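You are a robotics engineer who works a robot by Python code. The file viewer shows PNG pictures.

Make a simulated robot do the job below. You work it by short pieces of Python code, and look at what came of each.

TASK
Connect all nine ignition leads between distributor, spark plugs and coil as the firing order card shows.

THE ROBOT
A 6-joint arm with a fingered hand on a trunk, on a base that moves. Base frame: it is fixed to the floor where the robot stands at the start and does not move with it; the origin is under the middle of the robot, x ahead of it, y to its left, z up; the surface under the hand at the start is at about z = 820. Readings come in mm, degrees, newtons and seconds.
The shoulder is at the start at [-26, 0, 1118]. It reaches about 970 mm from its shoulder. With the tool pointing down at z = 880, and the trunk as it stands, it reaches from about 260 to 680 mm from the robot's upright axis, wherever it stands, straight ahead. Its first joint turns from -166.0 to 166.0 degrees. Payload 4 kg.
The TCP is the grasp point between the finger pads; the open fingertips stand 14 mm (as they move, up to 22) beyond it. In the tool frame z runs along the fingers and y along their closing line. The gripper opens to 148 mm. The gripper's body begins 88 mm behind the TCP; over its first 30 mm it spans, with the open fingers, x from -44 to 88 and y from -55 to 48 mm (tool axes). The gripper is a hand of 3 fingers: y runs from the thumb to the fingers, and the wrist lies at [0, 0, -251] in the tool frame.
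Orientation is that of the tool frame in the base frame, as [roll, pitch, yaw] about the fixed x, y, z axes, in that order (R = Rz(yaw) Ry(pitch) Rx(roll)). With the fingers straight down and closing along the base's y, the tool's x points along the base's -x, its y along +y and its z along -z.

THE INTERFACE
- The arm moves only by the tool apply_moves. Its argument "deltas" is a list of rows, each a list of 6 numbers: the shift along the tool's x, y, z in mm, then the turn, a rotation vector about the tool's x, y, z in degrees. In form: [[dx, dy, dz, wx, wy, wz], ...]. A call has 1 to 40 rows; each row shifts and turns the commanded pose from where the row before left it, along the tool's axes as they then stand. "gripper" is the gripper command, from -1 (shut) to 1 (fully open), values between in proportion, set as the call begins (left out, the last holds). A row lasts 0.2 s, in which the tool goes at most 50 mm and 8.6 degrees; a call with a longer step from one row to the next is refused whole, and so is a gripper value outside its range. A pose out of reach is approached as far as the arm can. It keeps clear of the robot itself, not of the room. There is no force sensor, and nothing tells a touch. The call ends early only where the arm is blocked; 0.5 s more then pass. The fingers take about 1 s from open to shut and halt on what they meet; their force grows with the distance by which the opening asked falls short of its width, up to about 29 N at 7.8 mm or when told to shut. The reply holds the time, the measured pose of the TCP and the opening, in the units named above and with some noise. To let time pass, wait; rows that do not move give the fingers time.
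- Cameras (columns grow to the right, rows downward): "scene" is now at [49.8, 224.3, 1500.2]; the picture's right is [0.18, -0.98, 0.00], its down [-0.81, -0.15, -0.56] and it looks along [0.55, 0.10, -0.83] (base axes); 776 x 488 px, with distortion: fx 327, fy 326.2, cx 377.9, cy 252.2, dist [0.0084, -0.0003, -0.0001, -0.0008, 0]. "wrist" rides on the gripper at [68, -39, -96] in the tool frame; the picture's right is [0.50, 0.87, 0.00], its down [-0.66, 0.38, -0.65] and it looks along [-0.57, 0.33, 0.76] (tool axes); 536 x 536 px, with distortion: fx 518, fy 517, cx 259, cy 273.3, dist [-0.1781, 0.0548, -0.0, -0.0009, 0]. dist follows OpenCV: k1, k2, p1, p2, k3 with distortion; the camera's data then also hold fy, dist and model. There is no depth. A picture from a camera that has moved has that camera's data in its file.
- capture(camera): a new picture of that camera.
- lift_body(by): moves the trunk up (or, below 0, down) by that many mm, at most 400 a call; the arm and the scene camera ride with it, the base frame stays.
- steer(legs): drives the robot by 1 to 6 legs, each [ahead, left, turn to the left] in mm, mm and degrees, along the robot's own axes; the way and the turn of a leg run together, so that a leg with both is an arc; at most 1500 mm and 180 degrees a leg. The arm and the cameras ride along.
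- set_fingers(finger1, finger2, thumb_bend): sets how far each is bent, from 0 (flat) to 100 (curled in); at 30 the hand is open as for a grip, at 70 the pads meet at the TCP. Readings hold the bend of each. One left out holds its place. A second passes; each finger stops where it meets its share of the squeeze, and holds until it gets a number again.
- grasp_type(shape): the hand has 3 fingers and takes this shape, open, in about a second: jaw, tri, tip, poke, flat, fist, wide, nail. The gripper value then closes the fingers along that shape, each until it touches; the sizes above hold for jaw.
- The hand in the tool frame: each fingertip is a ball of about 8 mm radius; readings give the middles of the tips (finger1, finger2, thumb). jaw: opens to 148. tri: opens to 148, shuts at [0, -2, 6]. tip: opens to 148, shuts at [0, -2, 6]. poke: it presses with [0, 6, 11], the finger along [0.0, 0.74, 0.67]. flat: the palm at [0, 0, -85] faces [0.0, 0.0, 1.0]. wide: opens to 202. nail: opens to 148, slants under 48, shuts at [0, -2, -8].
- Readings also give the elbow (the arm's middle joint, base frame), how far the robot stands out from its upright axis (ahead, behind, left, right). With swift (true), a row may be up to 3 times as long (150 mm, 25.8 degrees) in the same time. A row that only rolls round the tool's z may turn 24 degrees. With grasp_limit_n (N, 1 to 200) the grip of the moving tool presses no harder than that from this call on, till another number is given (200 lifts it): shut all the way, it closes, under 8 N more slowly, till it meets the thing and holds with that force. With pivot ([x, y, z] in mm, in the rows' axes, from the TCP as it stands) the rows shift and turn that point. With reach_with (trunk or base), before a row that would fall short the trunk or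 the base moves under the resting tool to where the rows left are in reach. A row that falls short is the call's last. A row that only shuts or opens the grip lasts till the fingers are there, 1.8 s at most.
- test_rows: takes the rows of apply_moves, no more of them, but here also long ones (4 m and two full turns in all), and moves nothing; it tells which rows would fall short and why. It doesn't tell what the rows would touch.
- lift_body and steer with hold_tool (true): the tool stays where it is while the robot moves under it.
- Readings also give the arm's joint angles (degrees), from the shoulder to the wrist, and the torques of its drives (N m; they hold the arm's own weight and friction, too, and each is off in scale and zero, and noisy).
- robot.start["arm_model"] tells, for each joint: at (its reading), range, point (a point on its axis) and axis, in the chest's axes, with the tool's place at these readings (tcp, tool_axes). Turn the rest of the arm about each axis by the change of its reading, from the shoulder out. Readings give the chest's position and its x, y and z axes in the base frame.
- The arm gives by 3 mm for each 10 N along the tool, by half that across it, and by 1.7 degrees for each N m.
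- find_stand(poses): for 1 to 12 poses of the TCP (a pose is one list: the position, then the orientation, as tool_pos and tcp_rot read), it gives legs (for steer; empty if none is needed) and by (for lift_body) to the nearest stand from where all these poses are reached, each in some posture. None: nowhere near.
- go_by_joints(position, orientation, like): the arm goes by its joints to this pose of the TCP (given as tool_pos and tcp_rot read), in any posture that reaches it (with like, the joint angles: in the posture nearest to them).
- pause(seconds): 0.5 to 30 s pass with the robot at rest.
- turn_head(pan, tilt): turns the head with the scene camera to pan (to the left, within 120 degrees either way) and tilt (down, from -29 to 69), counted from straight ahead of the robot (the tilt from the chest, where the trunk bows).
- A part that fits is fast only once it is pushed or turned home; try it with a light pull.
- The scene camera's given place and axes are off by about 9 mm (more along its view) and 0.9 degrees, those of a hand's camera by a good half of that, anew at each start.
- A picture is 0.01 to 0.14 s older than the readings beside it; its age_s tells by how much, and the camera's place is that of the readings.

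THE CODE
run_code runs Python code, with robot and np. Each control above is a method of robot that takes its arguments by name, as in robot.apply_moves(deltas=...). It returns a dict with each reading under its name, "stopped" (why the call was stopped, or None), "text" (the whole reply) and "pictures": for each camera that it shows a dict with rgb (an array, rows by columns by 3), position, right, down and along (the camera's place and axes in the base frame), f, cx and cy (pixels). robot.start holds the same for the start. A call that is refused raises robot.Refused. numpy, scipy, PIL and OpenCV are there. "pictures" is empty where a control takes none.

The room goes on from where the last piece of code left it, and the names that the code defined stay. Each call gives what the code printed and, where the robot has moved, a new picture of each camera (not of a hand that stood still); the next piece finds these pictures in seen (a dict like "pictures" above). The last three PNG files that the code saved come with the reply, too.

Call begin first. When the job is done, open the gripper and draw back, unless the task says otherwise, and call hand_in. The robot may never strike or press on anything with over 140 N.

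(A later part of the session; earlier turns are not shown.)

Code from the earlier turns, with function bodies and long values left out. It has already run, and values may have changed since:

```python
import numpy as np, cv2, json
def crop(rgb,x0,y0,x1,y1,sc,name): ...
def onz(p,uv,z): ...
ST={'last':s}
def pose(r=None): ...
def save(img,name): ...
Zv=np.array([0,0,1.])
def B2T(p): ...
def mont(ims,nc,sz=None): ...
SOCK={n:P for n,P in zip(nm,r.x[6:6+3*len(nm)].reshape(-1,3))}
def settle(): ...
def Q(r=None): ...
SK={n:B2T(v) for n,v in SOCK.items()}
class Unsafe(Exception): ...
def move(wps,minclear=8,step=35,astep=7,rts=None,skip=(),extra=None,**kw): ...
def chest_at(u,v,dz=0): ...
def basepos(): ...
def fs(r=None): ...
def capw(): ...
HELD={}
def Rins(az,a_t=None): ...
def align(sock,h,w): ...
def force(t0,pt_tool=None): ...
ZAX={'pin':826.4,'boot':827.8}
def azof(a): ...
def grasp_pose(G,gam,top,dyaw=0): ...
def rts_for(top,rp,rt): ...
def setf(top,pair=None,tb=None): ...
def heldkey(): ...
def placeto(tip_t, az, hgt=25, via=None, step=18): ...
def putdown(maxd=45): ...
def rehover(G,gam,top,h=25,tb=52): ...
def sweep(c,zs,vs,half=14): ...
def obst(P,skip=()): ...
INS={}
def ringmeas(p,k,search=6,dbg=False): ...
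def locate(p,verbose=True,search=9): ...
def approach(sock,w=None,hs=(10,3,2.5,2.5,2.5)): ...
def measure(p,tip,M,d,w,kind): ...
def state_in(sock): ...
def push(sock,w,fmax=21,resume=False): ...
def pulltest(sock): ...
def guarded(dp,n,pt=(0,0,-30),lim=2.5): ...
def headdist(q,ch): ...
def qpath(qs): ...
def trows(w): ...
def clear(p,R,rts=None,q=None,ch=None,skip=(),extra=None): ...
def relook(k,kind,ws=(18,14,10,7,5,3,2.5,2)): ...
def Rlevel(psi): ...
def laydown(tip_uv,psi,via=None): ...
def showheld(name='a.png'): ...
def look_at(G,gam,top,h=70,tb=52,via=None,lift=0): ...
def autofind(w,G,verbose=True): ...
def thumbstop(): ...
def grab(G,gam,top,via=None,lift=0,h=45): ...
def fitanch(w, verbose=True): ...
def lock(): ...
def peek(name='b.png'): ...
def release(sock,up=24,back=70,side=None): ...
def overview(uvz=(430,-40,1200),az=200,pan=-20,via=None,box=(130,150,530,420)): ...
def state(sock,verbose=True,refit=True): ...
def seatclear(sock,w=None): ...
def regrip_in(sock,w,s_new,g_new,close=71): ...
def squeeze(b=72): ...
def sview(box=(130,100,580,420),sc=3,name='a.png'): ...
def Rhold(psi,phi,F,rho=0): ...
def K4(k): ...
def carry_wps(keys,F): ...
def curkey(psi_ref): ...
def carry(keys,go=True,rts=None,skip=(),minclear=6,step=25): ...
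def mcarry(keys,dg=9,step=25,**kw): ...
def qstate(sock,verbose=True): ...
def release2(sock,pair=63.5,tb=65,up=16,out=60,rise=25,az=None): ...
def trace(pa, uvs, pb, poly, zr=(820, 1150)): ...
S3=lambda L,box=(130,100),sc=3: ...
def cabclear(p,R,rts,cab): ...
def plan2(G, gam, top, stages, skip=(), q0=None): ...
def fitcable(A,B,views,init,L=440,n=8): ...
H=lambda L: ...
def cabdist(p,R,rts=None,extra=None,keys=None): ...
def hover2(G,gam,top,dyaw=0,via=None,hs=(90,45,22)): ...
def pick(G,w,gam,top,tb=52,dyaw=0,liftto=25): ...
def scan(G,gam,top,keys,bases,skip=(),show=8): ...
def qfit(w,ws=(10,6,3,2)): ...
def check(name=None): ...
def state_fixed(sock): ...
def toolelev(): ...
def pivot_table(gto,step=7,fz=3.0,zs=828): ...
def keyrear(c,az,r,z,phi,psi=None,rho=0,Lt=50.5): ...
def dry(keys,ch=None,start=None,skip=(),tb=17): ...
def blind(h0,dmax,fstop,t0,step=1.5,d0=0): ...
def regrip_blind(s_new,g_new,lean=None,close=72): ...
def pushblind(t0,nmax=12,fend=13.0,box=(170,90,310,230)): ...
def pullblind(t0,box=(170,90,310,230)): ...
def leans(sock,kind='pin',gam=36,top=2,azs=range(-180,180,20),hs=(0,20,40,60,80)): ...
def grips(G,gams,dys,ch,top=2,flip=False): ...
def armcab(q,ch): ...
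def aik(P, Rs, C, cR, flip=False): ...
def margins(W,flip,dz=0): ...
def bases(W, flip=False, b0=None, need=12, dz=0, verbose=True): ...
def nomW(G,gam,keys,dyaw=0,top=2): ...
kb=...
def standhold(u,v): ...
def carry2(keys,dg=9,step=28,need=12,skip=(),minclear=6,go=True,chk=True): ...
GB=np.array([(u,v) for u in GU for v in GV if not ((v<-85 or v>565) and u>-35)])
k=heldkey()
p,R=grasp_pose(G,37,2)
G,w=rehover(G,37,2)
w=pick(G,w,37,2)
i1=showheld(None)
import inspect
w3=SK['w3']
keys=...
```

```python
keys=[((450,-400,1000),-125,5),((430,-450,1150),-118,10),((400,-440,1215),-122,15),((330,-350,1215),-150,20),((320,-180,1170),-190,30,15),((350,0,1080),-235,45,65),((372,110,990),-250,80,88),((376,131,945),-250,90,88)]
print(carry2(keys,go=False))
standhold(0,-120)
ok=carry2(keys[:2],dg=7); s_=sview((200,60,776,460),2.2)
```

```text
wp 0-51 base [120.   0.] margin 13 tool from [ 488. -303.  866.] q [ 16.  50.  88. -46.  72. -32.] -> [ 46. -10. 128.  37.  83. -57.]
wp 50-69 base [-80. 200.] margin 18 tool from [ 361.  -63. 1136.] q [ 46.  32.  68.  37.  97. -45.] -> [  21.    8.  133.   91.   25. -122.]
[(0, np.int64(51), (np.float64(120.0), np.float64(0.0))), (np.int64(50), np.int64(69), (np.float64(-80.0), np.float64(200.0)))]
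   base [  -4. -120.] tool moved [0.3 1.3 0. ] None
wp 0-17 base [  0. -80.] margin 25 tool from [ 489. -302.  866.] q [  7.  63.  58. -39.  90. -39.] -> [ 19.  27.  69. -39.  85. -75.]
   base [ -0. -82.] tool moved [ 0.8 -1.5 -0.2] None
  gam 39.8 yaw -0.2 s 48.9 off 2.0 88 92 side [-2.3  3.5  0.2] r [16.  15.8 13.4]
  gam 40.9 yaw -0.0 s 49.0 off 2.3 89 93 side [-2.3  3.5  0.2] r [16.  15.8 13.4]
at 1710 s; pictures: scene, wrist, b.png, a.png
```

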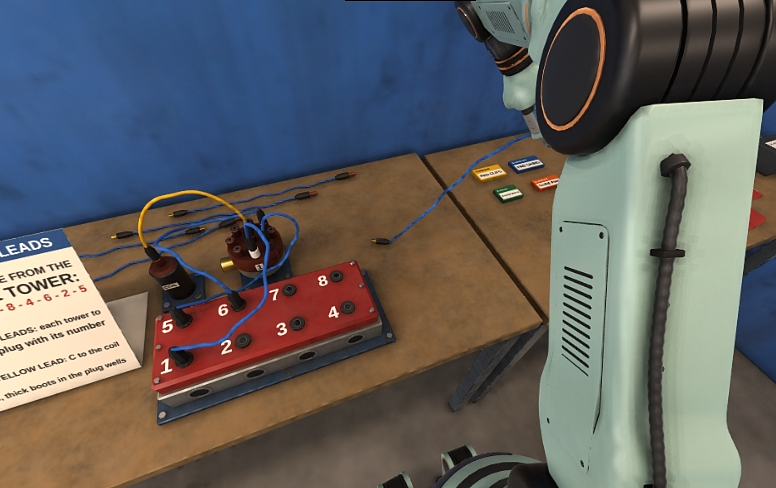

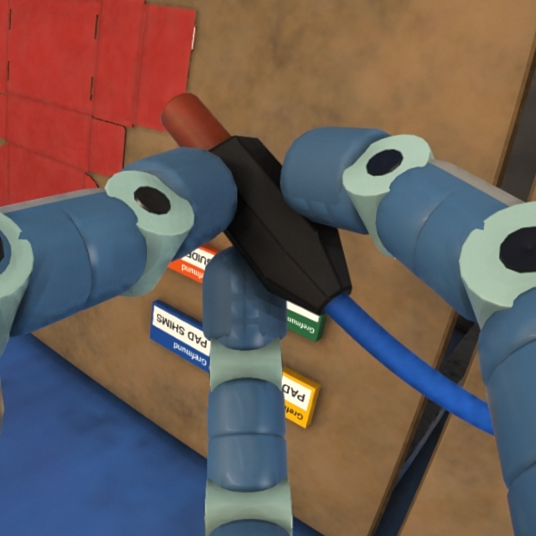

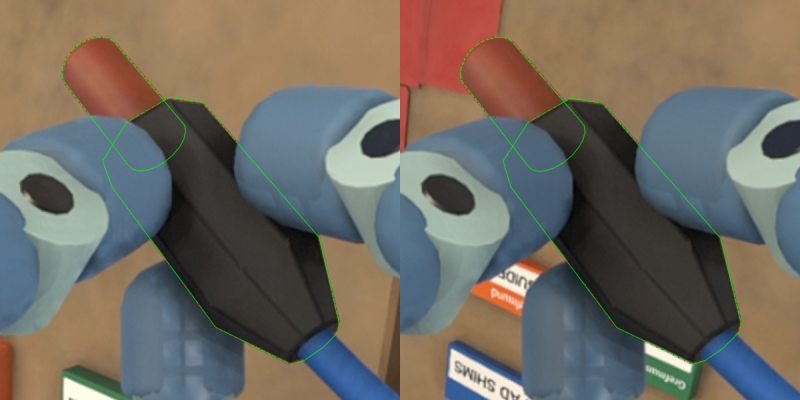

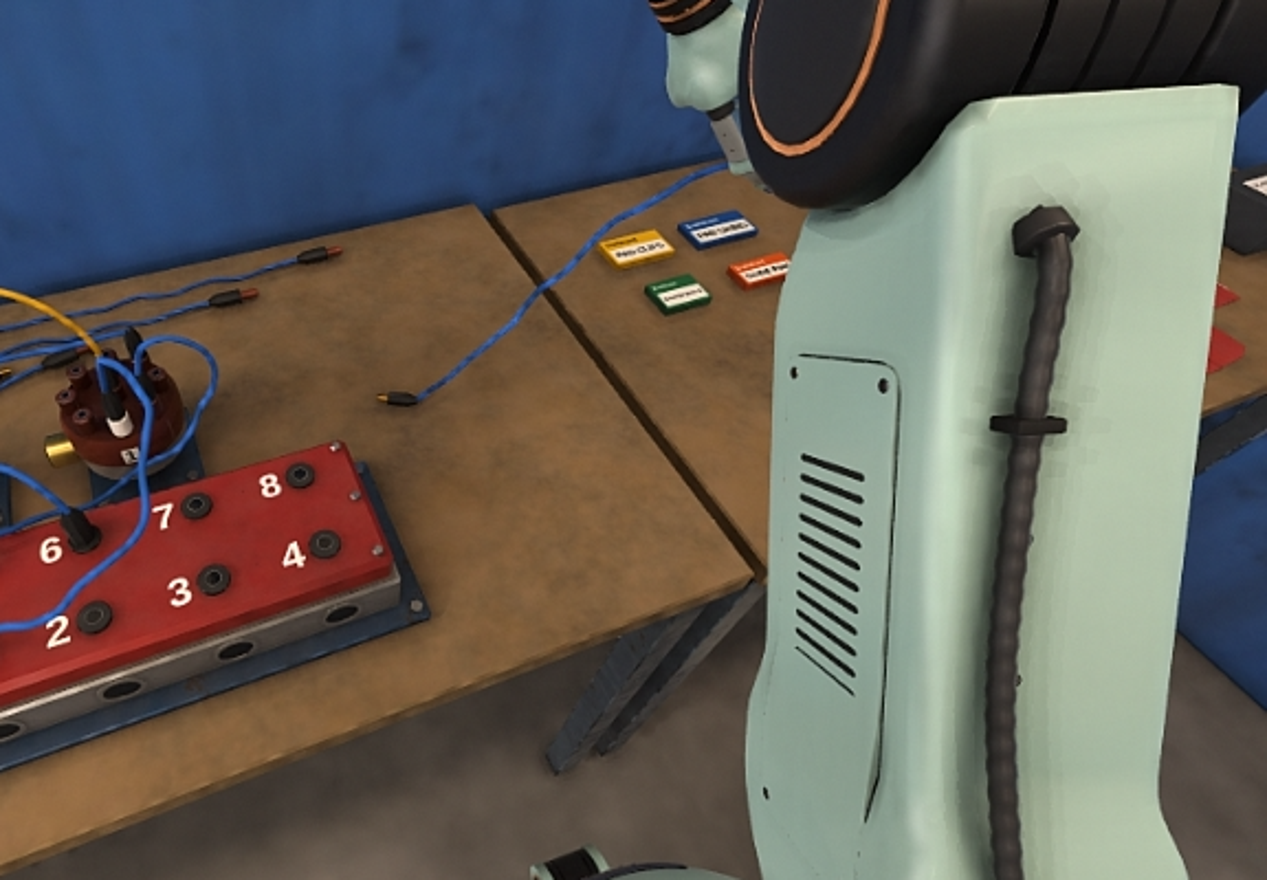

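```python
crop(s_['rgb'],340,200,440,270,10,'a.png')
pt=B2T(onz(s_,(371,241),ZAX['pin'])); pr=B2T(onz(s_,(390,242),ZAX['pin'])); print(pt,pr)
keys=[((380,-300,1165),-141,12,0),((345,-150,1160),-180,20,20),((345,0,1100),-214,40,55),((372,110,1000),-233,75,75),((376,131,950),-236,90,78)]
print(carry2(keys,go=False)); dry(keys,ch=chest_at(0,0))
```

```text
93. -68.]
wp 10-11 base [120. 120.] margin 22 tool from [ 414. -248. 1188.] q [ 37.  20.  77. -27.  93. -68.] -> [ 37.  20.  77. -27.  93. -68.]
wp 10-11 base [120. 120.] margin 22 tool from [ 414. -248. 1188.] q [ 37.  20.  77. -27.  93. -68.] -> [ 37.  20.  77. -27.  93. -68.]
wp 10-11 base [120. 120.] margin 22 tool from [ 414. -248. 1188.] q [ 37.  20.  77. -27.  93. -68.] -> [ 37.  20.  77. -27.  93. -68.]
wp 10-11 base [120. 120.] margin 22 tool from [ 414. -248. 1188.] q [ 37.  20.  77. -27.  93. -68.] -> [ 37.  20.  77. -27.  93. -68.]
wp 10-11 base [120. 120.] margin 22 tool from [ 414. -248. 1188.] q [ 37.  20.  77. -27.  93. -68.] -> [ 37.  20.  77. -27.  93. -68.]
wp 10-11 base [120. 120.] margin 22 tool from [ 414. -248. 1188.] q [ 37.  20.  77. -27.  93. -68.] -> [ 37.  20.  77. -27.  93. -68.]
wp 10-11 base [120. 120.] margin 22 tool from [ 414. -248. 1188.] q [ 37.  20.  77. -27.  93. -68.] -> [ 37.  20.  77. -27.  93. -68.]
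wp 10-11 base [120. 120.] margin 22 tool from [ 414. -248. 1188.] q [ 37.  20.  77. -27.  93. -68.] -> [ 37.  20.  77. -27.  93. -68.]
wp 10-11 base [120. 120.] margin 22 tool from [ 414. -248. 1188.] q [ 37.  20.  77. -27.  93. -68.] -> [ 37.  20.  77. -27.  93. -68.]
wp 10-11 base [120. 120.] margin 22 tool from [ 414. -248. 1188.] q [ 37.  20.  77. -27.  93. -68.] -> [ 37.  20.  77. -27.  93. -68.]
wp 10-11 base [120. 120.] margin 22 tool from [ 414. -248. 1188.] q [ 37.  20.  77. -27.  93. -68.] -> [ 37.  20.  77. -27.  93. -68.]
wp 10-11 base [120. 120.] margin 22 tool from [ 414. -248. 1188.] q [ 37.  20.  77. -27.  93. -68.] -> [ 37.  20.  77. -27.  93. -68.]
wp 10-11 base [120. 120.] margin 22 tool from [ 414. -248. 1188.] q [ 37.  20.  77. -27.  93. -68.] -> [ 37.  20.  77. -27.  93. -68.]
wp 10-11 base [120. 120.] margin 22 tool from [ 414. -248. 1188.] q [ 37.  20.  77. -27.  93. -68.] -> [ 37.  20.  77. -27.  93. -68.]
wp 10-11 base [120. 120.] margin 22 tool from [ 414. -248. 1188.] q [ 37.  20.  77. -27.  93. -68.] -> [ 37.  20.  77. -27.  93. -68.]
wp 10-11 base [120. 120.] margin 22 tool from [ 414. -248. 1188.] q [ 37.  20.  77. -27.  93. -68.] -> [ 37.  20.  77. -27.  93. -68.]
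wp 10-11 base [120. 120.] margin 22 tool from [ 414. -248. 1188.] q [ 37.  20.  77. -27.  93. -68.] -> [ 37.  20.  77. -27.  93. -68.]
wp 10-11 base [120. 120.] margin 22 tool from [ 414. -248. 1188.] q [ 37.  20.  77. -27.  93. -68.] -> [ 37.  20.  77. -27.  93. -68.]
wp 10-11 base [120. 120.] margin 22 tool from [ 414. -248. 1188.] q [ 37.  20.  77. -27.  93. -68.] -> [ 37.  20.  77. -27.  93. -68.]
wp 10-11 base [120. 120.] margin 22 tool from [ 414. -248. 1188.] q [ 37.  20.  77. -27.  93. -68.] -> [ 37.  20.  77. -27.  93. -68.]
wp 10-11 base [120. 120.] margin 22 tool from [ 414. -248. 1188.] q [ 37.  20.  77. -27.  93. -68.] -> [ 37.  20.  77. -27.  93. -68.]
wp 10-11 base [120. 120.] margin 22 tool from [ 414. -248. 1188.] q [ 37.  20.  77. -27.  93. -68.] -> [ 37.  20.  77. -27.  93. -68.]
wp 10-11 base [120. 120.] margin 22 tool from [ 414. -248. 1188.] q [ 37.  20.  77. -27.  93. -68.] -> [ 37.  20.  77. -27.  93. -68.]
wp 10-11 base [120. 120.] margin 22 tool from [ 414. -248. 1188.] q [ 37.  20.  77. -27.  93. -68.] -> [ 37.  20.  77. -27.  93. -68.]
wp 10-11 base [120. 120.] margin 22 tool from [ 414. -248. 1188.] q [ 37.  20.  77. -27.  93. -68.] -> [ 37.  20.  77. -27.  93. -68.]
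wp 10-11 base [120. 120.] margin 22 tool from [ 414. -248. 1188.] q [ 37.  20.  77. -27.  93. -68.] -> [ 37.  20.  77. -27.  93. -68.]
wp 10-11 base [120. 120.] margin 22 tool from [ 414. -248. 1188.] q [ 37.  20.  77. -27.  93. -68.] -> [ 37.  20.  77. -27.  93. -68.]
wp 10-11 base [120. 120.] margin 22 tool from [ 414. -248. 1188.] q [ 37.  20.  77. -27.  93. -68.] -> [ 37.  20.  77. -27.  93. -68.]
wp 10-11 base [120. 120.] margin 22 tool from [ 414. -248. 1188.] q [ 37.  20.  77. -27.  93. -68.] -> [ 37.  20.  77. -27.  93. -68.]
wp 10-11 base [120. 120.] margin 22 tool from [ 414. -248. 1188.] q [ 37.  20.  77. -27.  93. -68.] -> [ 37.  20.  77. -27.  93. -68.]
wp 10-11 base [120. 120.] margin 22 tool from [ 414. -248. 1188.] q [ 37.  20.  77. -27.  93. -68.] -> [ 37.  20.  77. -27.  93. -68.]
wp 10-11 base [120. 120.] margin 22 tool from [ 414. -248. 1188.] q [ 37.  20.  77. -27.  93. -68.] -> [ 37.  20.  77. -27.  93. -68.]
wp 10-11 base [120. 120.] margin 22 tool from [ 414. -248. 1188.] q [ 37.  20.  77. -27.  93. -68.] -> [ 37.  20.  77. -27.  93. -68.]
wp 10-11 base [120. 120.] margin 22 tool from [ 414. -248. 1188.] q [ 37.  20.  77. -27.  93. -68.] -> [ 37.  20.  77. -27.  93. -68.]
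wp 10-11 base [120. 120.] margin 22 tool from [ 414. -248. 1188.] q [ 37.  20.  77. -27.  93. -68.] -> [ 37.  20.  77. -27.  93. -68.]
wp 10-11 base [120. 120.] margin 22 tool from [ 414. -248. 1188.] q [ 37.  20.  77. -27.  93. -68.] -> [ 37.  20.  77. -27.  93. -68.]
wp 10-11 base [120. 120.] margin 22 tool from [ 414. -248. 1188.] q [ 37.  20.  77. -27.  93. -68.] -> [ 37.  20.  77. -27.  93. -68.]
wp 10-11 base [120. 120.] margin 22 tool from [ 414. -248. 1188.] q [ 37.  20.  77. -27.  93. -68.] -> [ 37.  20.  77. -27.  93. -68.]
wp 10-11 base [120. 120.] margin 22 tool from [ 414. -248. 1188.] q [ 37.  20.  77. -27.  93. -68.] -> [ 37.  20.  77. -27.  93. -68.]
wp 10-11 base [120. 120.] margin 22 tool from [ 414. -248. 1188.] q [ 37.  20.  77. -27.  93. -68.] -> [ 37.  20.  77. -27.  93. -68.]
wp 10-11 base [120. 120.] margin 22 tool from [ 414. -248. 1188.] q [ 37.  20.  77. -27.  93. -68.] -> [ 37.  20.  77. -27.  93. -68.]
wp 10-11 base [120. 120.] margin 22 tool from [ 414. -248. 1188.] q [ 37.  20.  77. -27.  93. -68.] -> [ 37.  20.  77. -27.  93. -68.]
wp 10-11 base [120. 120.] margin 22 tool from [ 414. -248. 1188.] q [ 37.  20.  77. -27.  93. -68.] -> [ 37.  20.  77. -27.  93. -68.]
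wp 10-11 base [120. 120.] margin 22 tool from [ 414. -248. 1188.] q [ 37.  20.  77. -27.  93. -68.] -> [ 37.  20.  77. -27.  93. -68.]
wp 10-11 base [120. 120.] margin 22 tool from [ 414. -248. 1188.] q [ 37.  20.  77. -27.  93. -68.] -> [ 37.  20.  77. -27.  93. -68.]
wp 10-11 base [120. 120.] margin 22 tool from [ 414. -248. 1188.] q [ 37.  20.  77. -27.  93. -68.] -> [ 37.  20.  77. -27.  93. -68.]
wp 10-11 base [120. 120.] margin 22 tool from [ 414. -248. 1188.] q [ 37.  20.  77. -27.  93. -68.] -> [ 37.  20.  77. -27.  93. -68.]
wp 10-11 base [120. 120.] margin 22 tool from [ 414. -248. 1188.] q [ 37.  20.  77. -27.  93. -68.] -> [ 37.  20.  77. -27.  93. -68.]
wp 10-11 base [120. 120.] margin 22 tool from [ 414. -248. 1188.] q [ 37.  20.  77. -27.  93. -68.] -> [ 37.  20.  77. -27.  93. -68.]
wp 10-11 base [120. 120.] margin 22 tool from [ 414. -248. 1188.] q [ 37.  20.  77. -27.  93. -68.] -> [ 37.  20.  77. -27.  93. -68.]
wp 10-11 base [120. 120.] margin 22 tool from [ 414. -248. 1188.] q [ 37.  20.  77. -27.  93. -68.] -> [ 37.  20.  77. -27.  93. -68.]
wp 10-11 base [120. 120.] margin 22 tool from [ 414. -248. 1188.] q [ 37.  20.  77. -27.  93. -68.] -> [ 37.  20.  77. -27.  93. -68.]
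Traceback (most recent call last):
  File "code198", line 4, in <module>
    print(carry2(keys,go=False)); dry(keys,ch=chest_at(0,0))
          ~~~~~~^^^^^^^^^^^^^^^
  File "code188", line 14, in carry2
    o=bases([pose()]+W,flip,b,need)
  File "code187", line 29, in bases
    cand=[j for j in cand if all(m[int(np.argmin(np.linalg.norm(GB-(GB[cur]+(GB[j]-GB[cur])*t),axis=1))),k]>=min(need-5,m[cur,k]-1) for t in np.linspace(0.1,0.9,9))]
                             ~~~^^^^^^^^^^^^^^^^^^^^^^^^^^^^^^^^^^^^^^^^^^^^^^^^^^^^^^^^^^^^^^^^^^^^^^^^^^^^^^^^^^^^^^^^^^^^^^^^^^^^^^^^^^^^^^^^^^^^^^^^^^^^^^^^^^^^
  File "code187", line 29, in <genexpr>
    cand=[j for j in cand if all(m[int(np.argmin(np.linalg.norm(GB-(GB[cur]+(GB[j]-GB[cur])*t),axis=1))),k]>=min(need-5,m[cur,k]-1) for t in np.linspace(0.1,0.9,9))]
                                                 ~~~~~~~~~~~~~~^^^^^^^^^^^^^^^^^^^^^^^^^^^^^^^^^^^^^^^
<run_path>.BrokenOff: this piece has run for an hour
at 1710 s; pictures: a.png
```

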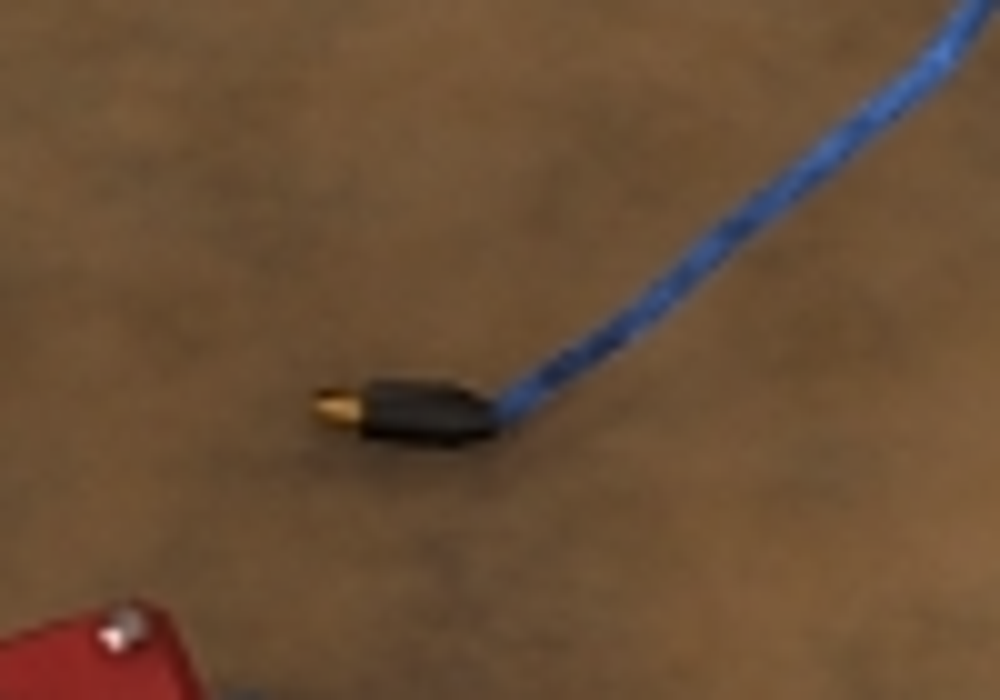

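```python
import datetime; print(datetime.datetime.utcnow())
def bases(W,flip=False,b0=None,need=12,dz=0,verbose=True):
    m,q=margins(W,flip,dz); n=len(W)
    ok=m>=need; run_=np.zeros((len(GB),n+1),int)
    for k in range(n-1,-1,-1): run_[:,k]=np.where(ok[:,k],run_[:,k+1]+1,0)
    out=[]; k=0; cur=None if b0 is None else int(np.argmin(np.linalg.norm(GB-b0,axis=1)))
    for it in range(6):
        if k>=n: return out
        cand=np.where(ok[:,k])[0]
        if cur is not None:
            cand=[j for j in cand if all(m[int(np.argmin(np.linalg.norm(GB-(GB[cur]+(GB[j]-GB[cur])*t),axis=1))),k]>=min(need-5,m[cur,k]-1) for t in np.linspace(0.1,0.9,9))]
        if not len(cand): print('stuck at',k,'best',m[:,k].max().round(1)); return None
        L=max(run_[j,k] for j in cand); best=[j for j in cand if run_[j,k]>=L-(0 if (k+L>=n or L<9) else 2)]
        j=max(best,key=lambda j:min(m[j,k:k+run_[j,k]].min(),25)-(0 if cur is None else 0.01*np.linalg.norm(GB[j]-GB[cur]))); e=k+run_[j,k]
        if e<n and e-k<5: print('no progress at',k,'best margins',m.max(0).round(0)); return None
        e2=e if e>=n else e-3; out.append((k,e2,tuple(float(x) for x in GB[j])))
        if verbose: print('wp %d-%d base'%(k,e2),GB[j],'margin %.0f'%m[j,k:e2].min(),'tool from',B2T(W[k][0]).round(0),'q',q[j,k].round(0),'->',q[j,e2-1].round(0))
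        cur=j; k=n if e>=n else e2-1
    return out if k>=n else None
print(pt,pr); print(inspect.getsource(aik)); print(GB.min(0),GB.max(0),len(GB))
print(carry2(keys,go=False))
```

```text
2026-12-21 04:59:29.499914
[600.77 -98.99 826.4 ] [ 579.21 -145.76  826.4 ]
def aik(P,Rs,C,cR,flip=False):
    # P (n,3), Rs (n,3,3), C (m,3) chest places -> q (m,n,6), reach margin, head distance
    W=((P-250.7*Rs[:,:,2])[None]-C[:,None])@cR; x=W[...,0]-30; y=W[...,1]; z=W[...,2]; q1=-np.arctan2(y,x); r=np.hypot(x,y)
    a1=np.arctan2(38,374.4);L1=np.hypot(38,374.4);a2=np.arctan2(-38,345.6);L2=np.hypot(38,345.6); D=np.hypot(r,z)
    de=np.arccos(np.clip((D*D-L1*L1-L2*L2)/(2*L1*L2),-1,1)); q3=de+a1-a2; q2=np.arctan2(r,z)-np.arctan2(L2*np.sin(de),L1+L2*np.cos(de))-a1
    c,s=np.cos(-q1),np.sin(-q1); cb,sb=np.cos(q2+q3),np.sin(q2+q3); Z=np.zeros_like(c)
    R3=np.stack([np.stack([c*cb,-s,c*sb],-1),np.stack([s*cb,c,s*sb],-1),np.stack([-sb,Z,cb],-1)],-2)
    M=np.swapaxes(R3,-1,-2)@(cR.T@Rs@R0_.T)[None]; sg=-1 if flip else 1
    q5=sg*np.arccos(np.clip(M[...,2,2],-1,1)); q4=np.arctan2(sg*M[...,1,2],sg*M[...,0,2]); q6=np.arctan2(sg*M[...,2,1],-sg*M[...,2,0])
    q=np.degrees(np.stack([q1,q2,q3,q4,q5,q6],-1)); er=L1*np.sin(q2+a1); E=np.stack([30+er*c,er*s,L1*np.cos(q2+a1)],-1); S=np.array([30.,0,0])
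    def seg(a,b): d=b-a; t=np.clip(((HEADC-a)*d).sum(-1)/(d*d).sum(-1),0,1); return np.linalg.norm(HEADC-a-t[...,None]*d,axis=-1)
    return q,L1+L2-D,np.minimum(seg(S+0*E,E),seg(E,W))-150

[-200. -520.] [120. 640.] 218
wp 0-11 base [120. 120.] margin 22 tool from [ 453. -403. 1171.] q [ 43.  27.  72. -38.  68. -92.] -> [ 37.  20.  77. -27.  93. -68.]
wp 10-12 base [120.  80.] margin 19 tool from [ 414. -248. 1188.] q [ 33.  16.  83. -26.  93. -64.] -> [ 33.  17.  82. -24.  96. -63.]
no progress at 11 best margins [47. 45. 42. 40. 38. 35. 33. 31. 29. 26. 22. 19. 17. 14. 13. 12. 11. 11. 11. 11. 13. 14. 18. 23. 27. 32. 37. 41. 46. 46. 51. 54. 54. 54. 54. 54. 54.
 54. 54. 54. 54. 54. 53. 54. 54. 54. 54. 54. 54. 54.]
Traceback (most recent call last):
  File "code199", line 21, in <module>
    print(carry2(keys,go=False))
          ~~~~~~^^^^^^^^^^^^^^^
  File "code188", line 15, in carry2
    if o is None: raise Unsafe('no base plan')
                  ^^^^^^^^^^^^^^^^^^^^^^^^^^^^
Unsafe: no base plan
at 1710 s; pictures: none, as the robot has not moved
```

```python
keys=[((380,-300,1150),-141,16,5),((350,-150,1135),-175,25,28),((348,0,1090),-212,45,58),((372,110,1000),-233,75,75),((376,131,950),-236,90,78)]
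print(carry2(keys,go=False)); dry(keys,ch=chest_at(0,0))
```

```text
wp 0-33 base [120. -40.] margin 14 tool from [ 453. -403. 1171.] q [ 29.  12.  94. -41.  71. -76.] -> [ 32. -11. 128.  36.  81. -59.]
wp 32-49 base [-200. -440.] margin 23 tool from [ 372.  -35. 1134.] q [-24.  40.  52.  34.  68.   1.] -> [-50.  52.  56. -41.  36.  52.]
[(0, np.int64(33), (120.0, -40.0)), (np.int64(32), np.int64(49), (-200.0, -440.0))]
[ 380 -300 1150] (-141, 16, 5) True 14.1 (200.1, 'head', -1) 10.1 [ 21.  28.  63. -24. 101. -64.] {}
[ 350 -150 1135] (-175, 25, 28) True 2.5 (194.6, 'head', -1) 3.0 [ 24.  26.  69.   6. 111. -47.] {}
[ 348    0 1090] (-212, 45, 58) True 5.7 (96.4, 'head', -1) 3.2 [ 28.   5. 110.  40.  80. -55.] {}
[ 372  110 1000] (-233, 75, 75) True 4.4 (53.0, 'head', -1) 6.5 [  2.  -9. 143.  76.  26. -86.] {}
[376 131 950] (-236, 90, 78) False -4.9 (25.8, 'w3', 43) 31.2 [ -15.   -3.  150.  169.   16. -176.] {1: (12, 2)}
at 1710 s; pictures: none, as the robot has not moved
```

```python
for ks in ([((380,-300,1150),-141,16,10),((350,-150,1135),-175,28,42),((348,0,1090),-212,48,80),((372,110,1000),-233,75,100),((376,131,950),-236,90,103),((376,131,894),-236,90,103)],
           [((380,-300,1150),-141,16,10),((350,-150,1135),-175,28,38),((348,0,1090),-212,48,70),((372,110,1000),-233,75,88),((376,131,950),-236,90,90),((376,131,894),-236,90,90)],
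           [((380,-300,1150),-141,16,10),((350,-150,1135),-175,28,45),((348,0,1090),-212,48,88),((372,110,1000),-233,75,112),((376,131,950),-236,90,116),((376,131,894),-236,90,116)]):
    try: print(carry2(ks,go=False))
    except Unsafe as e: print(e)
```

```text
wp 0-11 base [120. -40.] margin 18 tool from [ 453. -403. 1171.] q [ 29.  12.  94. -41.  71. -76.] -> [ 23.  11.  91. -17.  97. -64.]
wp 10-12 base [120. -80.] margin 15 tool from [ 415. -252. 1175.] q [ 19.   8.  94. -16.  98. -60.] -> [ 19.   9.  94. -13. 100. -59.]
no progress at 11 best margins [47. 44. 40. 37. 34. 31. 28. 26. 24. 21. 18. 16. 14. 13. 12. 12. 11. 11. 11. 12. 15. 19. 23. 27. 31. 35. 39. 42. 46. 50. 53. 53. 54. 54. 54. 54. 54.
 54. 54. 54. 54. 54. 54. 54. 54. 54. 54. 54. 54. 54. 54. 53. 54. 54.]
no base plan
wp 0-33 base [120. -80.] margin 12 tool from [ 453. -403. 1171.] q [ 24.   9.  98. -41.  74. -72.] -> [ 29. -10. 129.  40.  83. -68.]
wp 32-53 base [-200. -480.] margin 22 tool from [ 373.  -46. 1137.] q [-24.  44.  46.  39.  71. -10.] -> [-48.  59.  50. -30.  28.  34.]
[(0, np.int64(33), (120.0, -80.0)), (np.int64(32), np.int64(53), (-200.0, -480.0))]
wp 0-11 base [120. -80.] margin 17 tool from [ 453. -403. 1171.] q [ 24.   9.  98. -41.  74. -72.] -> [ 19.   9.  94. -16.  98. -60.]
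no progress at 10 best margins [47. 44. 40. 37. 34. 31. 28. 26. 24. 21. 18. 16. 14. 13. 12. 11. 11. 10. 10. 10. 11. 15. 19. 22. 26. 29. 33. 36. 40. 43. 46. 49. 52. 54. 54. 54. 54.
 54. 54. 54. 54. 54. 54. 54. 54. 54. 54. 54. 54. 54. 54. 54. 54. 54. 53. 52. 51.]
no base plan
at 1710 s; pictures: none, as the robot has not moved
```

```python
def leanmap(sock,F,azs,flip=False,hs=(-30,0,30,70),need=14):
    for az in azs:
        R=Rins(az,F['a']); W=[(SOCK[sock]+Zv*h-R@F['tip'],R) for h in hs]; m,q=margins(W,flip); mm=m.min(1)
        print('lean',az)
        for u in sorted(set(GB[:,0]),reverse=True)[::2]:
            vs=[int(GB[j,1]) for j in range(len(GB)) if GB[j,0]==u and mm[j]>=need]
            if vs: print('   u',u,vs)
leanmap('w3',HELD['F'],(180,200,220,240))
```

```text
lean 180
   u 120.0 [480, 520, 560]
   u 40.0 [440, 480, 520, 560]
   u -40.0 [-480, -440, -400, -80, 360, 400, 440, 480, 520, 560, 600, 640]
   u -120.0 [-440, -400, -360, -320, -280, -240, -200, -160, -120, -80, -40, 320, 360, 400, 440, 480, 520, 560, 600, 640]
   u -200.0 [-400, -360, -320, -280, -240, -200, -160, -120, 360, 400, 440, 480, 520, 560, 600, 640]
lean 200
   u 120.0 [400, 440, 480, 520, 560]
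   u 40.0 [360, 400, 440, 480, 520, 560]
   u -40.0 [-520, -480, -440, 280, 320, 360, 400, 440, 480, 520, 560, 600, 640]
   u -120.0 [-520, -480, -440, -400, -360, -320, -280, 160, 200, 240, 280, 320, 360, 400, 440, 480, 520, 560, 600, 640]
   u -200.0 [-440, -400, -360, 160, 200, 240, 280, 320, 360, 400, 440, 480, 520, 560, 600]
lean 220
   u 120.0 [320, 360, 400, 440, 480, 520, 560]
   u 40.0 [280, 320, 360, 400, 440, 480, 520, 560]
   u -40.0 [-520, 160, 200, 240, 280, 320, 360, 400, 440, 480, 520, 560, 600, 640]
   u -120.0 [-520, 0, 40, 80, 120, 160, 200, 240, 280, 320, 360, 400, 440, 480, 520, 560]
   u -200.0 [-480, -40, 0, 40, 80, 120, 160, 200, 240, 280, 320, 360, 400, 440, 480, 520]
lean 240
   u 120.0 [360, 400, 440, 480, 520, 560]
   u 40.0 [160, 200, 240, 280, 320, 360, 400, 440, 480, 520, 560]
   u -40.0 [-160, -120, -80, -40, 0, 40, 80, 120, 160, 200, 240, 280, 320, 360, 400, 440, 480, 520, 560]
   u -120.0 [-520, -200, -160, -120, -80, -40, 0, 40, 80, 120, 160, 200, 240, 280, 320, 360, 400, 440, 480, 520]
   u -200.0 [-480, -440, -400, -360, -320, -280, -240, -200, -160, -120, -80, -40, 0, 40, 80, 120, 160, 200, 240, 280, 320, 360, 400, 440]
at 1710 s; pictures: none, as the robot has not moved
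```

```python
_bases=bases
def bases(W,flip=False,b0=None,need=12,dz=0,verbose=True):
    m,q=margins(W,flip,dz); n=len(W); near=lambda b:int(np.argmin(np.linalg.norm(GB-b,axis=1)))
    j0=None if b0 is None else near(b0)
    def line(i,j,k): return all(m[near(GB[i]+(GB[j]-GB[i])*t),k]>=min(need-4,m[i,k]-1) for t in np.linspace(0.1,0.9,9))
    d0=np.zeros(len(GB)) if b0 is None else np.linalg.norm(GB-GB[j0],axis=1); d0=d0+120*(d0>0); C=[]
    pre=np.minimum.accumulate(m,1); suf=np.minimum.accumulate(m[:,::-1],1)[:,::-1]; D=np.linalg.norm(GB[:,None]-GB[None],axis=2)
    for j in np.where(pre[:,-1]>=need)[0]: C.append((d0[j]-9*min(pre[j,-1],24),j,n,j))
    for k in range(2,n-2):
        A=np.where(pre[:,k]>=need)[0]; B=np.where(suf[:,k]>=need)[0]
        if len(A) and len(B):
            c=d0[A][:,None]+120+D[np.ix_(A,B)]-3*np.minimum(pre[A,k],24)[:,None]-6*np.minimum(suf[B,k],24)[None]
            for t in np.argsort(c.ravel())[:12]: a,b=np.unravel_index(t,c.shape); C.append((c[a,b],A[a],k,B[b]))
    for c,a,k,b in sorted(C)[:400]:
        if (j0 is None or a==j0 or line(j0,a,0)) and (k==n or line(a,b,k)):
            out=[(0,n,a)] if k==n else [(0,k+1,a),(k,n,b)]
            if verbose:
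                for s,e,j in out: print('wp %d-%d base'%(s,e),GB[j],'margin %.0f'%m[j,s:e].min(),'tool from',B2T(W[s][0]).round(0),'q',q[j,s].round(0),'->',q[j,e-1].round(0))
            return [(s,e,tuple(float(x) for x in GB[j])) for s,e,j in out]
    return _bases(W,flip,b0,need,dz,verbose)
ks=[((380,-300,1150),-141,20,10),((350,-150,1135),-175,38,42),((348,0,1090),-212,55,76),((372,110,1000),-233,78,95),((376,131,950),-236,90,98),((376,131,894),-236,90,98)]
print(carry2(ks,go=False))
```

```text
wp 0-31 base [ 80. -40.] margin 12 tool from [ 453. -403. 1171.] q [ 26.  17.  86. -40.  75. -76.] -> [ 33.  -0. 115.  34.  89. -75.]
wp 30-52 base [-80.   0.] margin 19 tool from [ 374.  -73. 1149.] q [ 27.  22.  81.  36.  95. -64.] -> [  -2.   17.  134.  113.   27. -149.]
[(0, 31, (80.0, -40.0)), (30, 52, (-80.0, 0.0))]
at 1710 s; pictures: none, as the robot has not moved
```

```python
standhold(60,-45)
_b=bases
def carry3(keys,plan,**kw):
    global bases
    bases=lambda *a,**k:plan
    try: return carry2(keys,**kw)
    finally: bases=_b
ok=carry3(ks[:-1],[(0,31,(75.,-40.)),(30,52,(-80.,0.))],dg=8); s_=sview((100,100,600,460),2.4); print(ok,Q().round(0))
```

```text
base [ 59. -44.] tool moved [-0.7 -1.9  1. ] None
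  gam 40.8 yaw 0.0 s 48.8 off 2.0 87 92 side [-2.3  3.5  0.2] r [16.  15.8 13.4]
  gam 41.7 yaw 0.9 s 48.9 off 2.3 90 94 side [-2.3  3.5  0.2] r [16.  15.8 13.4]
   base [-80.  -1.] tool moved [ 0.6 -1.1  0.2] None
  gam 40.9 yaw 2.6 s 48.9 off 2.3 81 88 side [-2.3  3.5  0.2] r [16.  15.8 13.4]
  gam 39.7 yaw 3.1 s 48.9 off 2.3 81 89 side [-2.3  3.5  0.2] r [16.  15.8 13.4]
  gam 39.3 yaw 3.4 s 48.9 off 2.2 72 78 side [-2.3  3.5  0.2] r [16.  15.8 13.4]
True [  -2.    8.  133.   95.   24. -128.]
at 1729 s; pictures: scene, wrist, b.png, a.png
```

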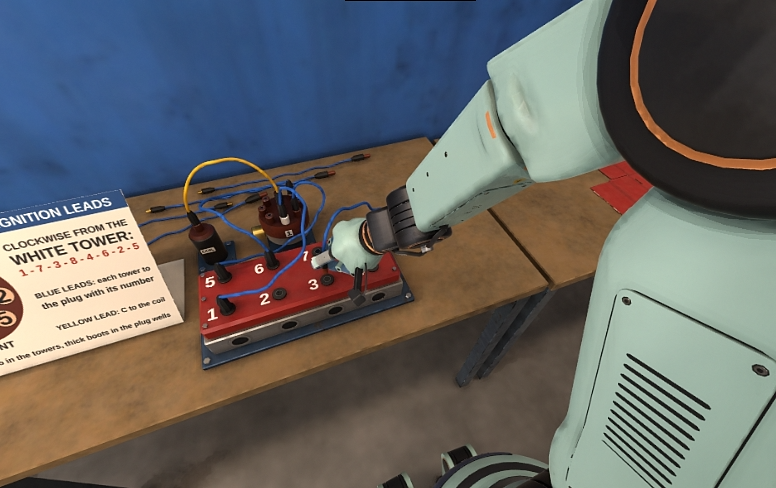

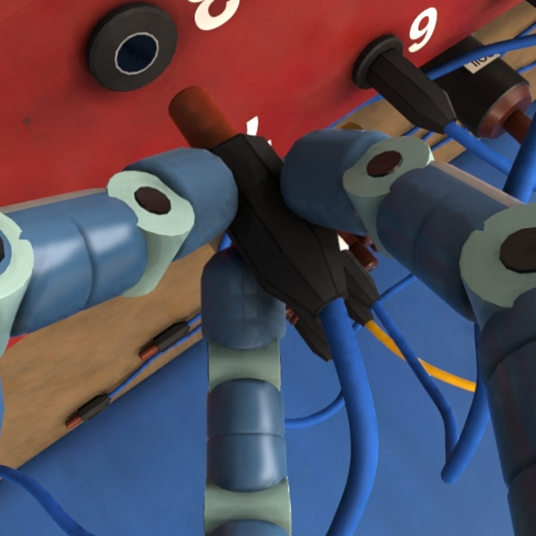

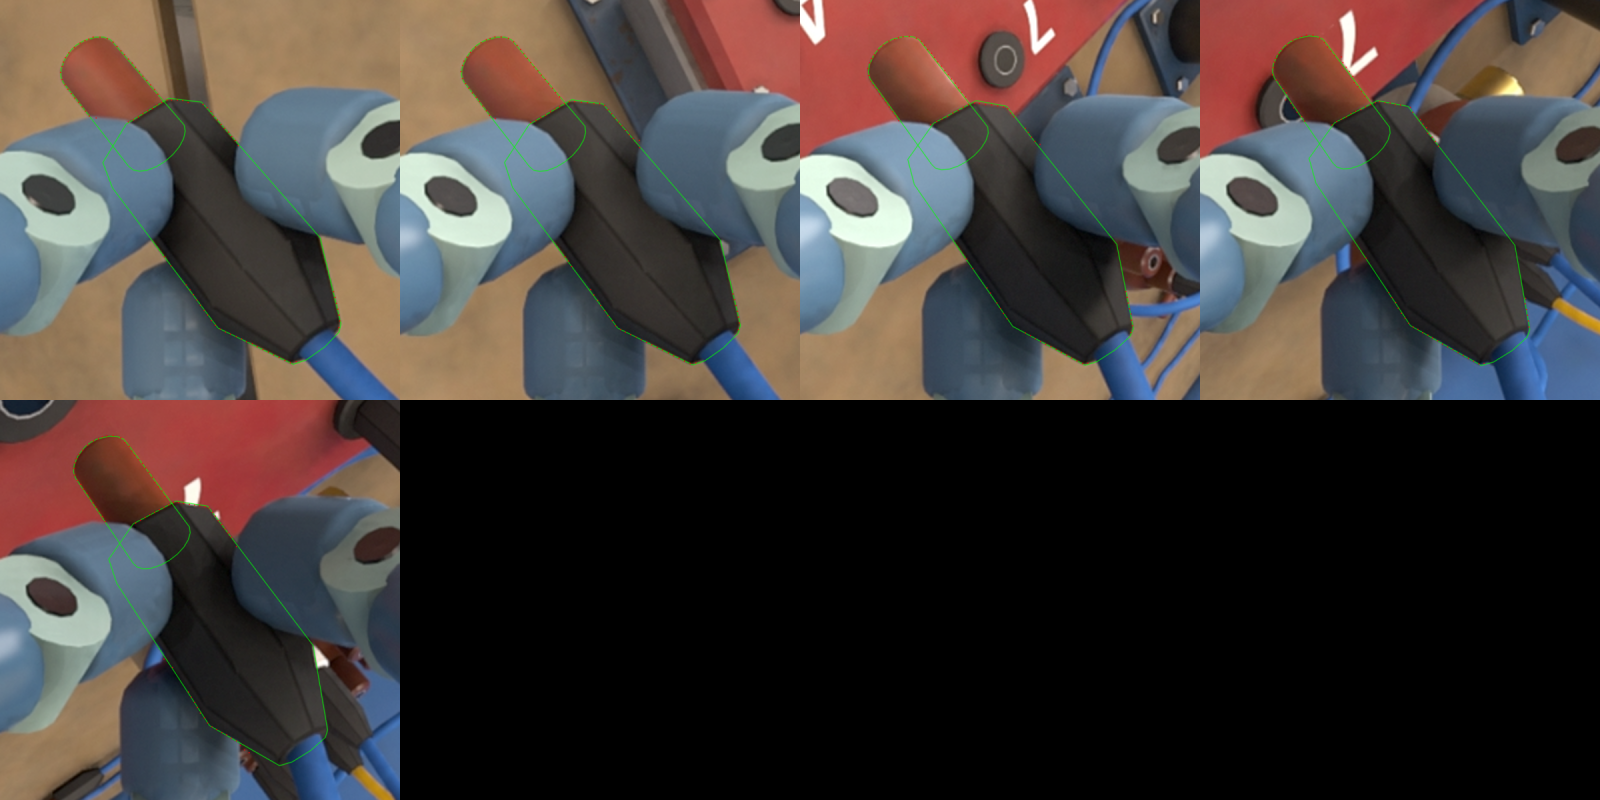

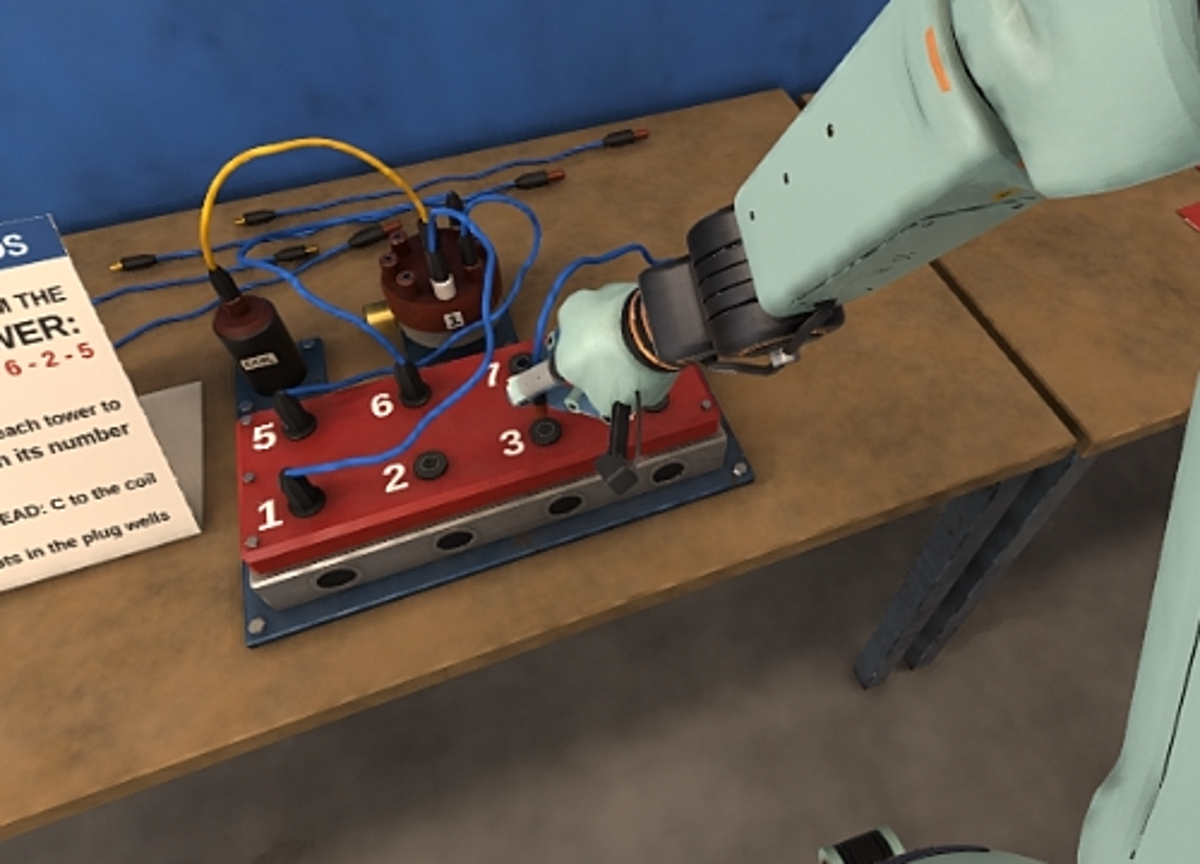

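```python
w=qstate('w3')
for h in (10,3,2.5,2.5):
    assert HELD['F']['inl']>0.7*HELD['F']['n'] and w['nr']>0
    if h<3 and np.linalg.norm(w['e'][:2])<0.8 and np.linalg.norm(w['aw'][:2])<0.03: break
    align('w3',h,w); w=qstate('w3')
if np.linalg.norm(w['e'][:2])<1.2: w=push('w3',w)
```

```text
g 39.4 yaw 3.4 s 48.9 off 2.3 71 78 e [-0.1   1.85 25.25] tilt [-1.11  3.59] rings 1 cpu 1.1 0.1
g 39.5 yaw 3.4 s 48.9 off 2.3 77 85 e [ 0.63 -0.98 10.15] tilt [ 0.33 -0.1 ] rings 1 cpu 1.2 0.1
g 39.6 yaw 3.4 s 48.9 off 2.3 81 91 e [-0.98  0.21  4.07] tilt [ 0.41 -0.3 ] rings 2 cpu 1.0 0.1
g 39.5 yaw 3.3 s 48.9 off 2.3 82 91 e [-0.5   0.1   2.78] tilt [-0.05 -0.13] rings 2 cpu 1.0 0.2
slipping
-0.5:-0.2N(0.2) 1.5:-0.3N(0.3) 4.2:-0.2N(0.2) 7.6:-0.3N(0.9) 9.3:1.7N(1.5) 10.3:3.8N(1.8) 14.4:3.0N(2.4) 15.5:3.7N(2.8) 17.3:6.0N(3.0) 18.0:7.3N(3.0) 18.4:8.8N(3.0) 21.6:6.1N(2.7) 22.9:5.8N(2.6) 24.7:6.1N(3.1) 24.5:8.8N(3.0) 24.5:10.8N(3.2) 24.6:12.0N(2.8) 24.7:11.2N(3.7)
F [ 3.69 -0.27 11.17] e [  0.17   0.31 -24.71] g 39.5 s 43.1 47 49 rings 1
bend [64.0, 63.0, 67.0] r [16.9 19.1 13.4] z [8.9 8.6 6.2] side [ 1.67  0.52 -0.8 ] gap 12.8
at 1752 s; pictures: scene, wrist, b.png
```

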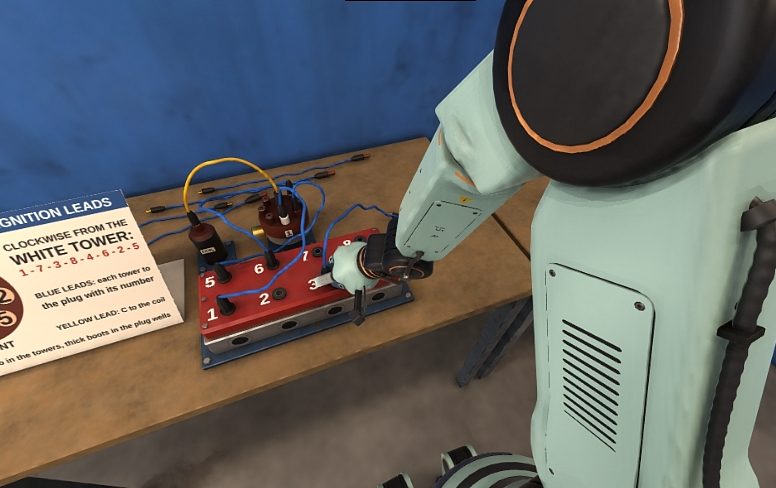

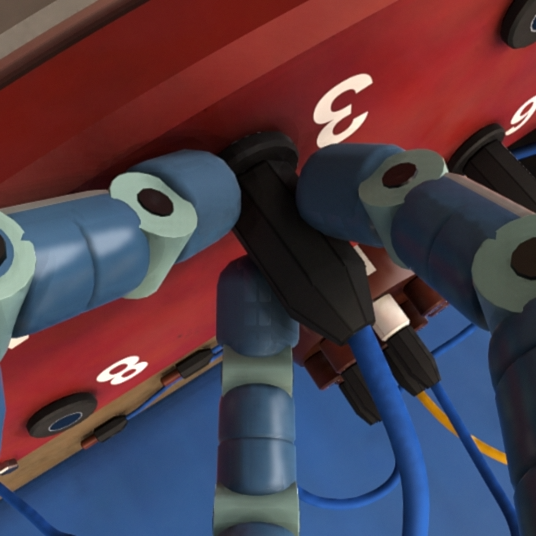

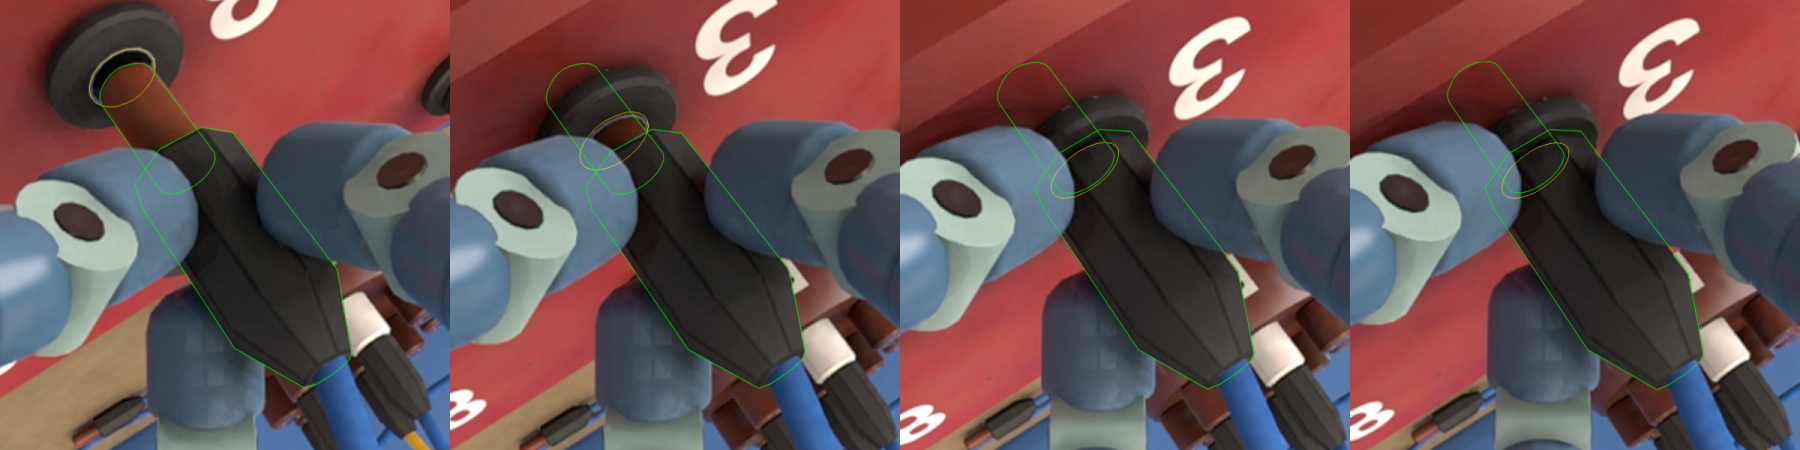

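```python
ok=pulltest('w3')
if ok:
    setf(2,None,62); print(release('w3',up=20,back=80))
    s_=sview((100,100,600,460),2.4)
```

```text
pull 24.7:5.2N 24.9:-0.2N 24.9:-1.0N 24.8:-3.8N holds | now 25.1:4.0N
DRAG 0 [ -2.77  -2.73 -11.78]
False
at 1764 s; pictures: scene, wrist, a.png
```

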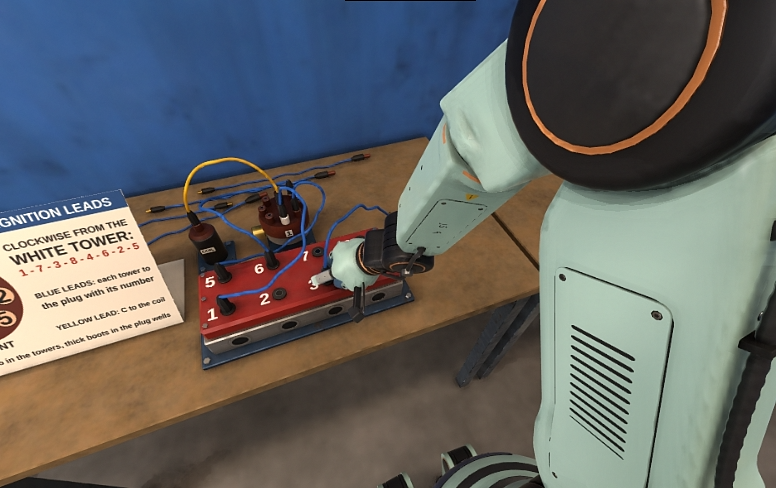

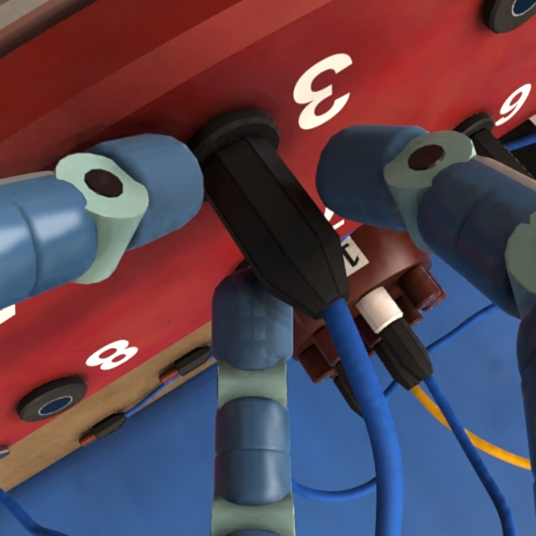

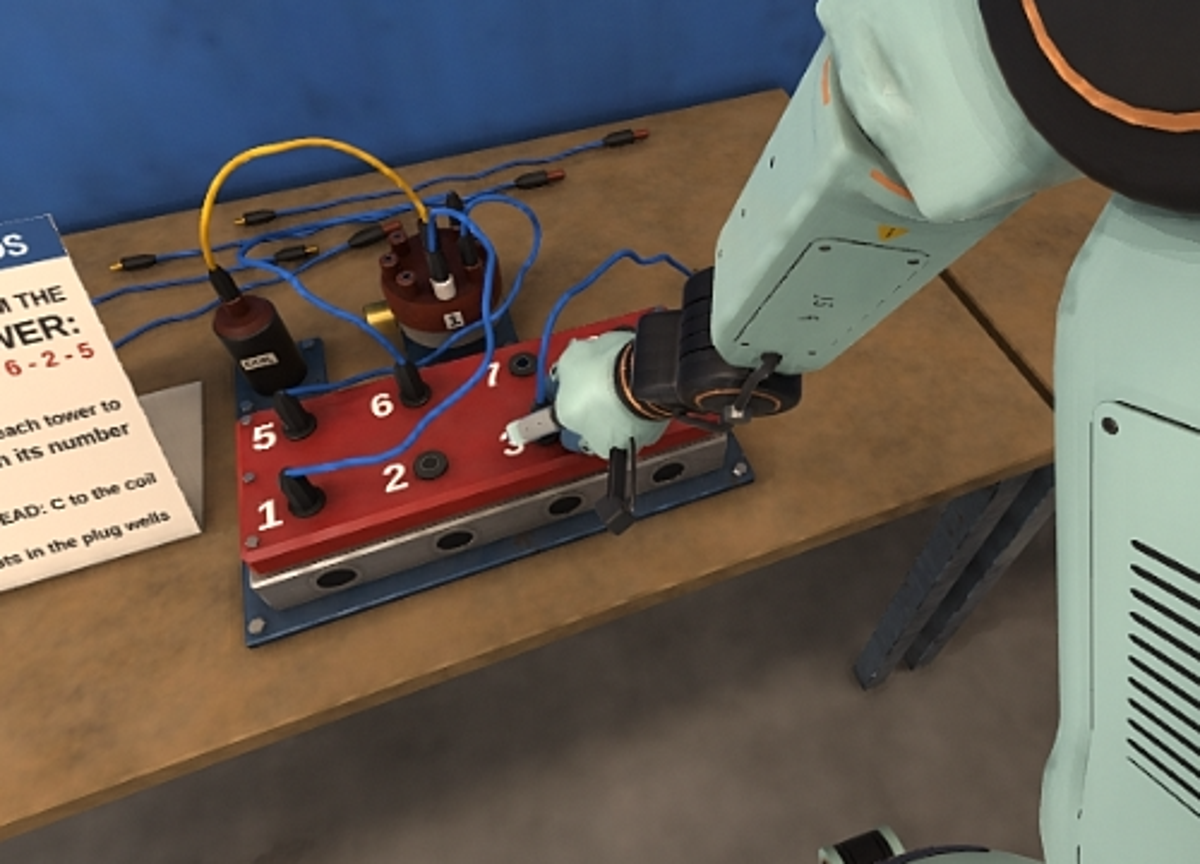

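```python
print(force(INS['t0'])); p,R=pose(); print((np.array(ST['last']['fingertips'])@R.T+p)[:,2]); fs()
print(guarded(Zv*14,2)); print(force(INS['t0']))
```

```text
Traceback (most recent call last):
  File "code208", line 1, in <module>
    print(force(INS['t0'])); p,R=pose(); print((np.array(ST['last']['fingertips'])@R.T+p)[:,2]); fs()
          ~~~~~^^^^^^^^^^^
  File "code36", line 3, in force
    p,R,pts,axs=fk(Q(),chest(),True); X=p+R@(HELD['F']['tip'] if pt_tool is None else np.array(pt_tool,float))
                                             ~~~~^^^^^
KeyError: 'F'
at 1764 s; pictures: none, as the robot has not moved
```

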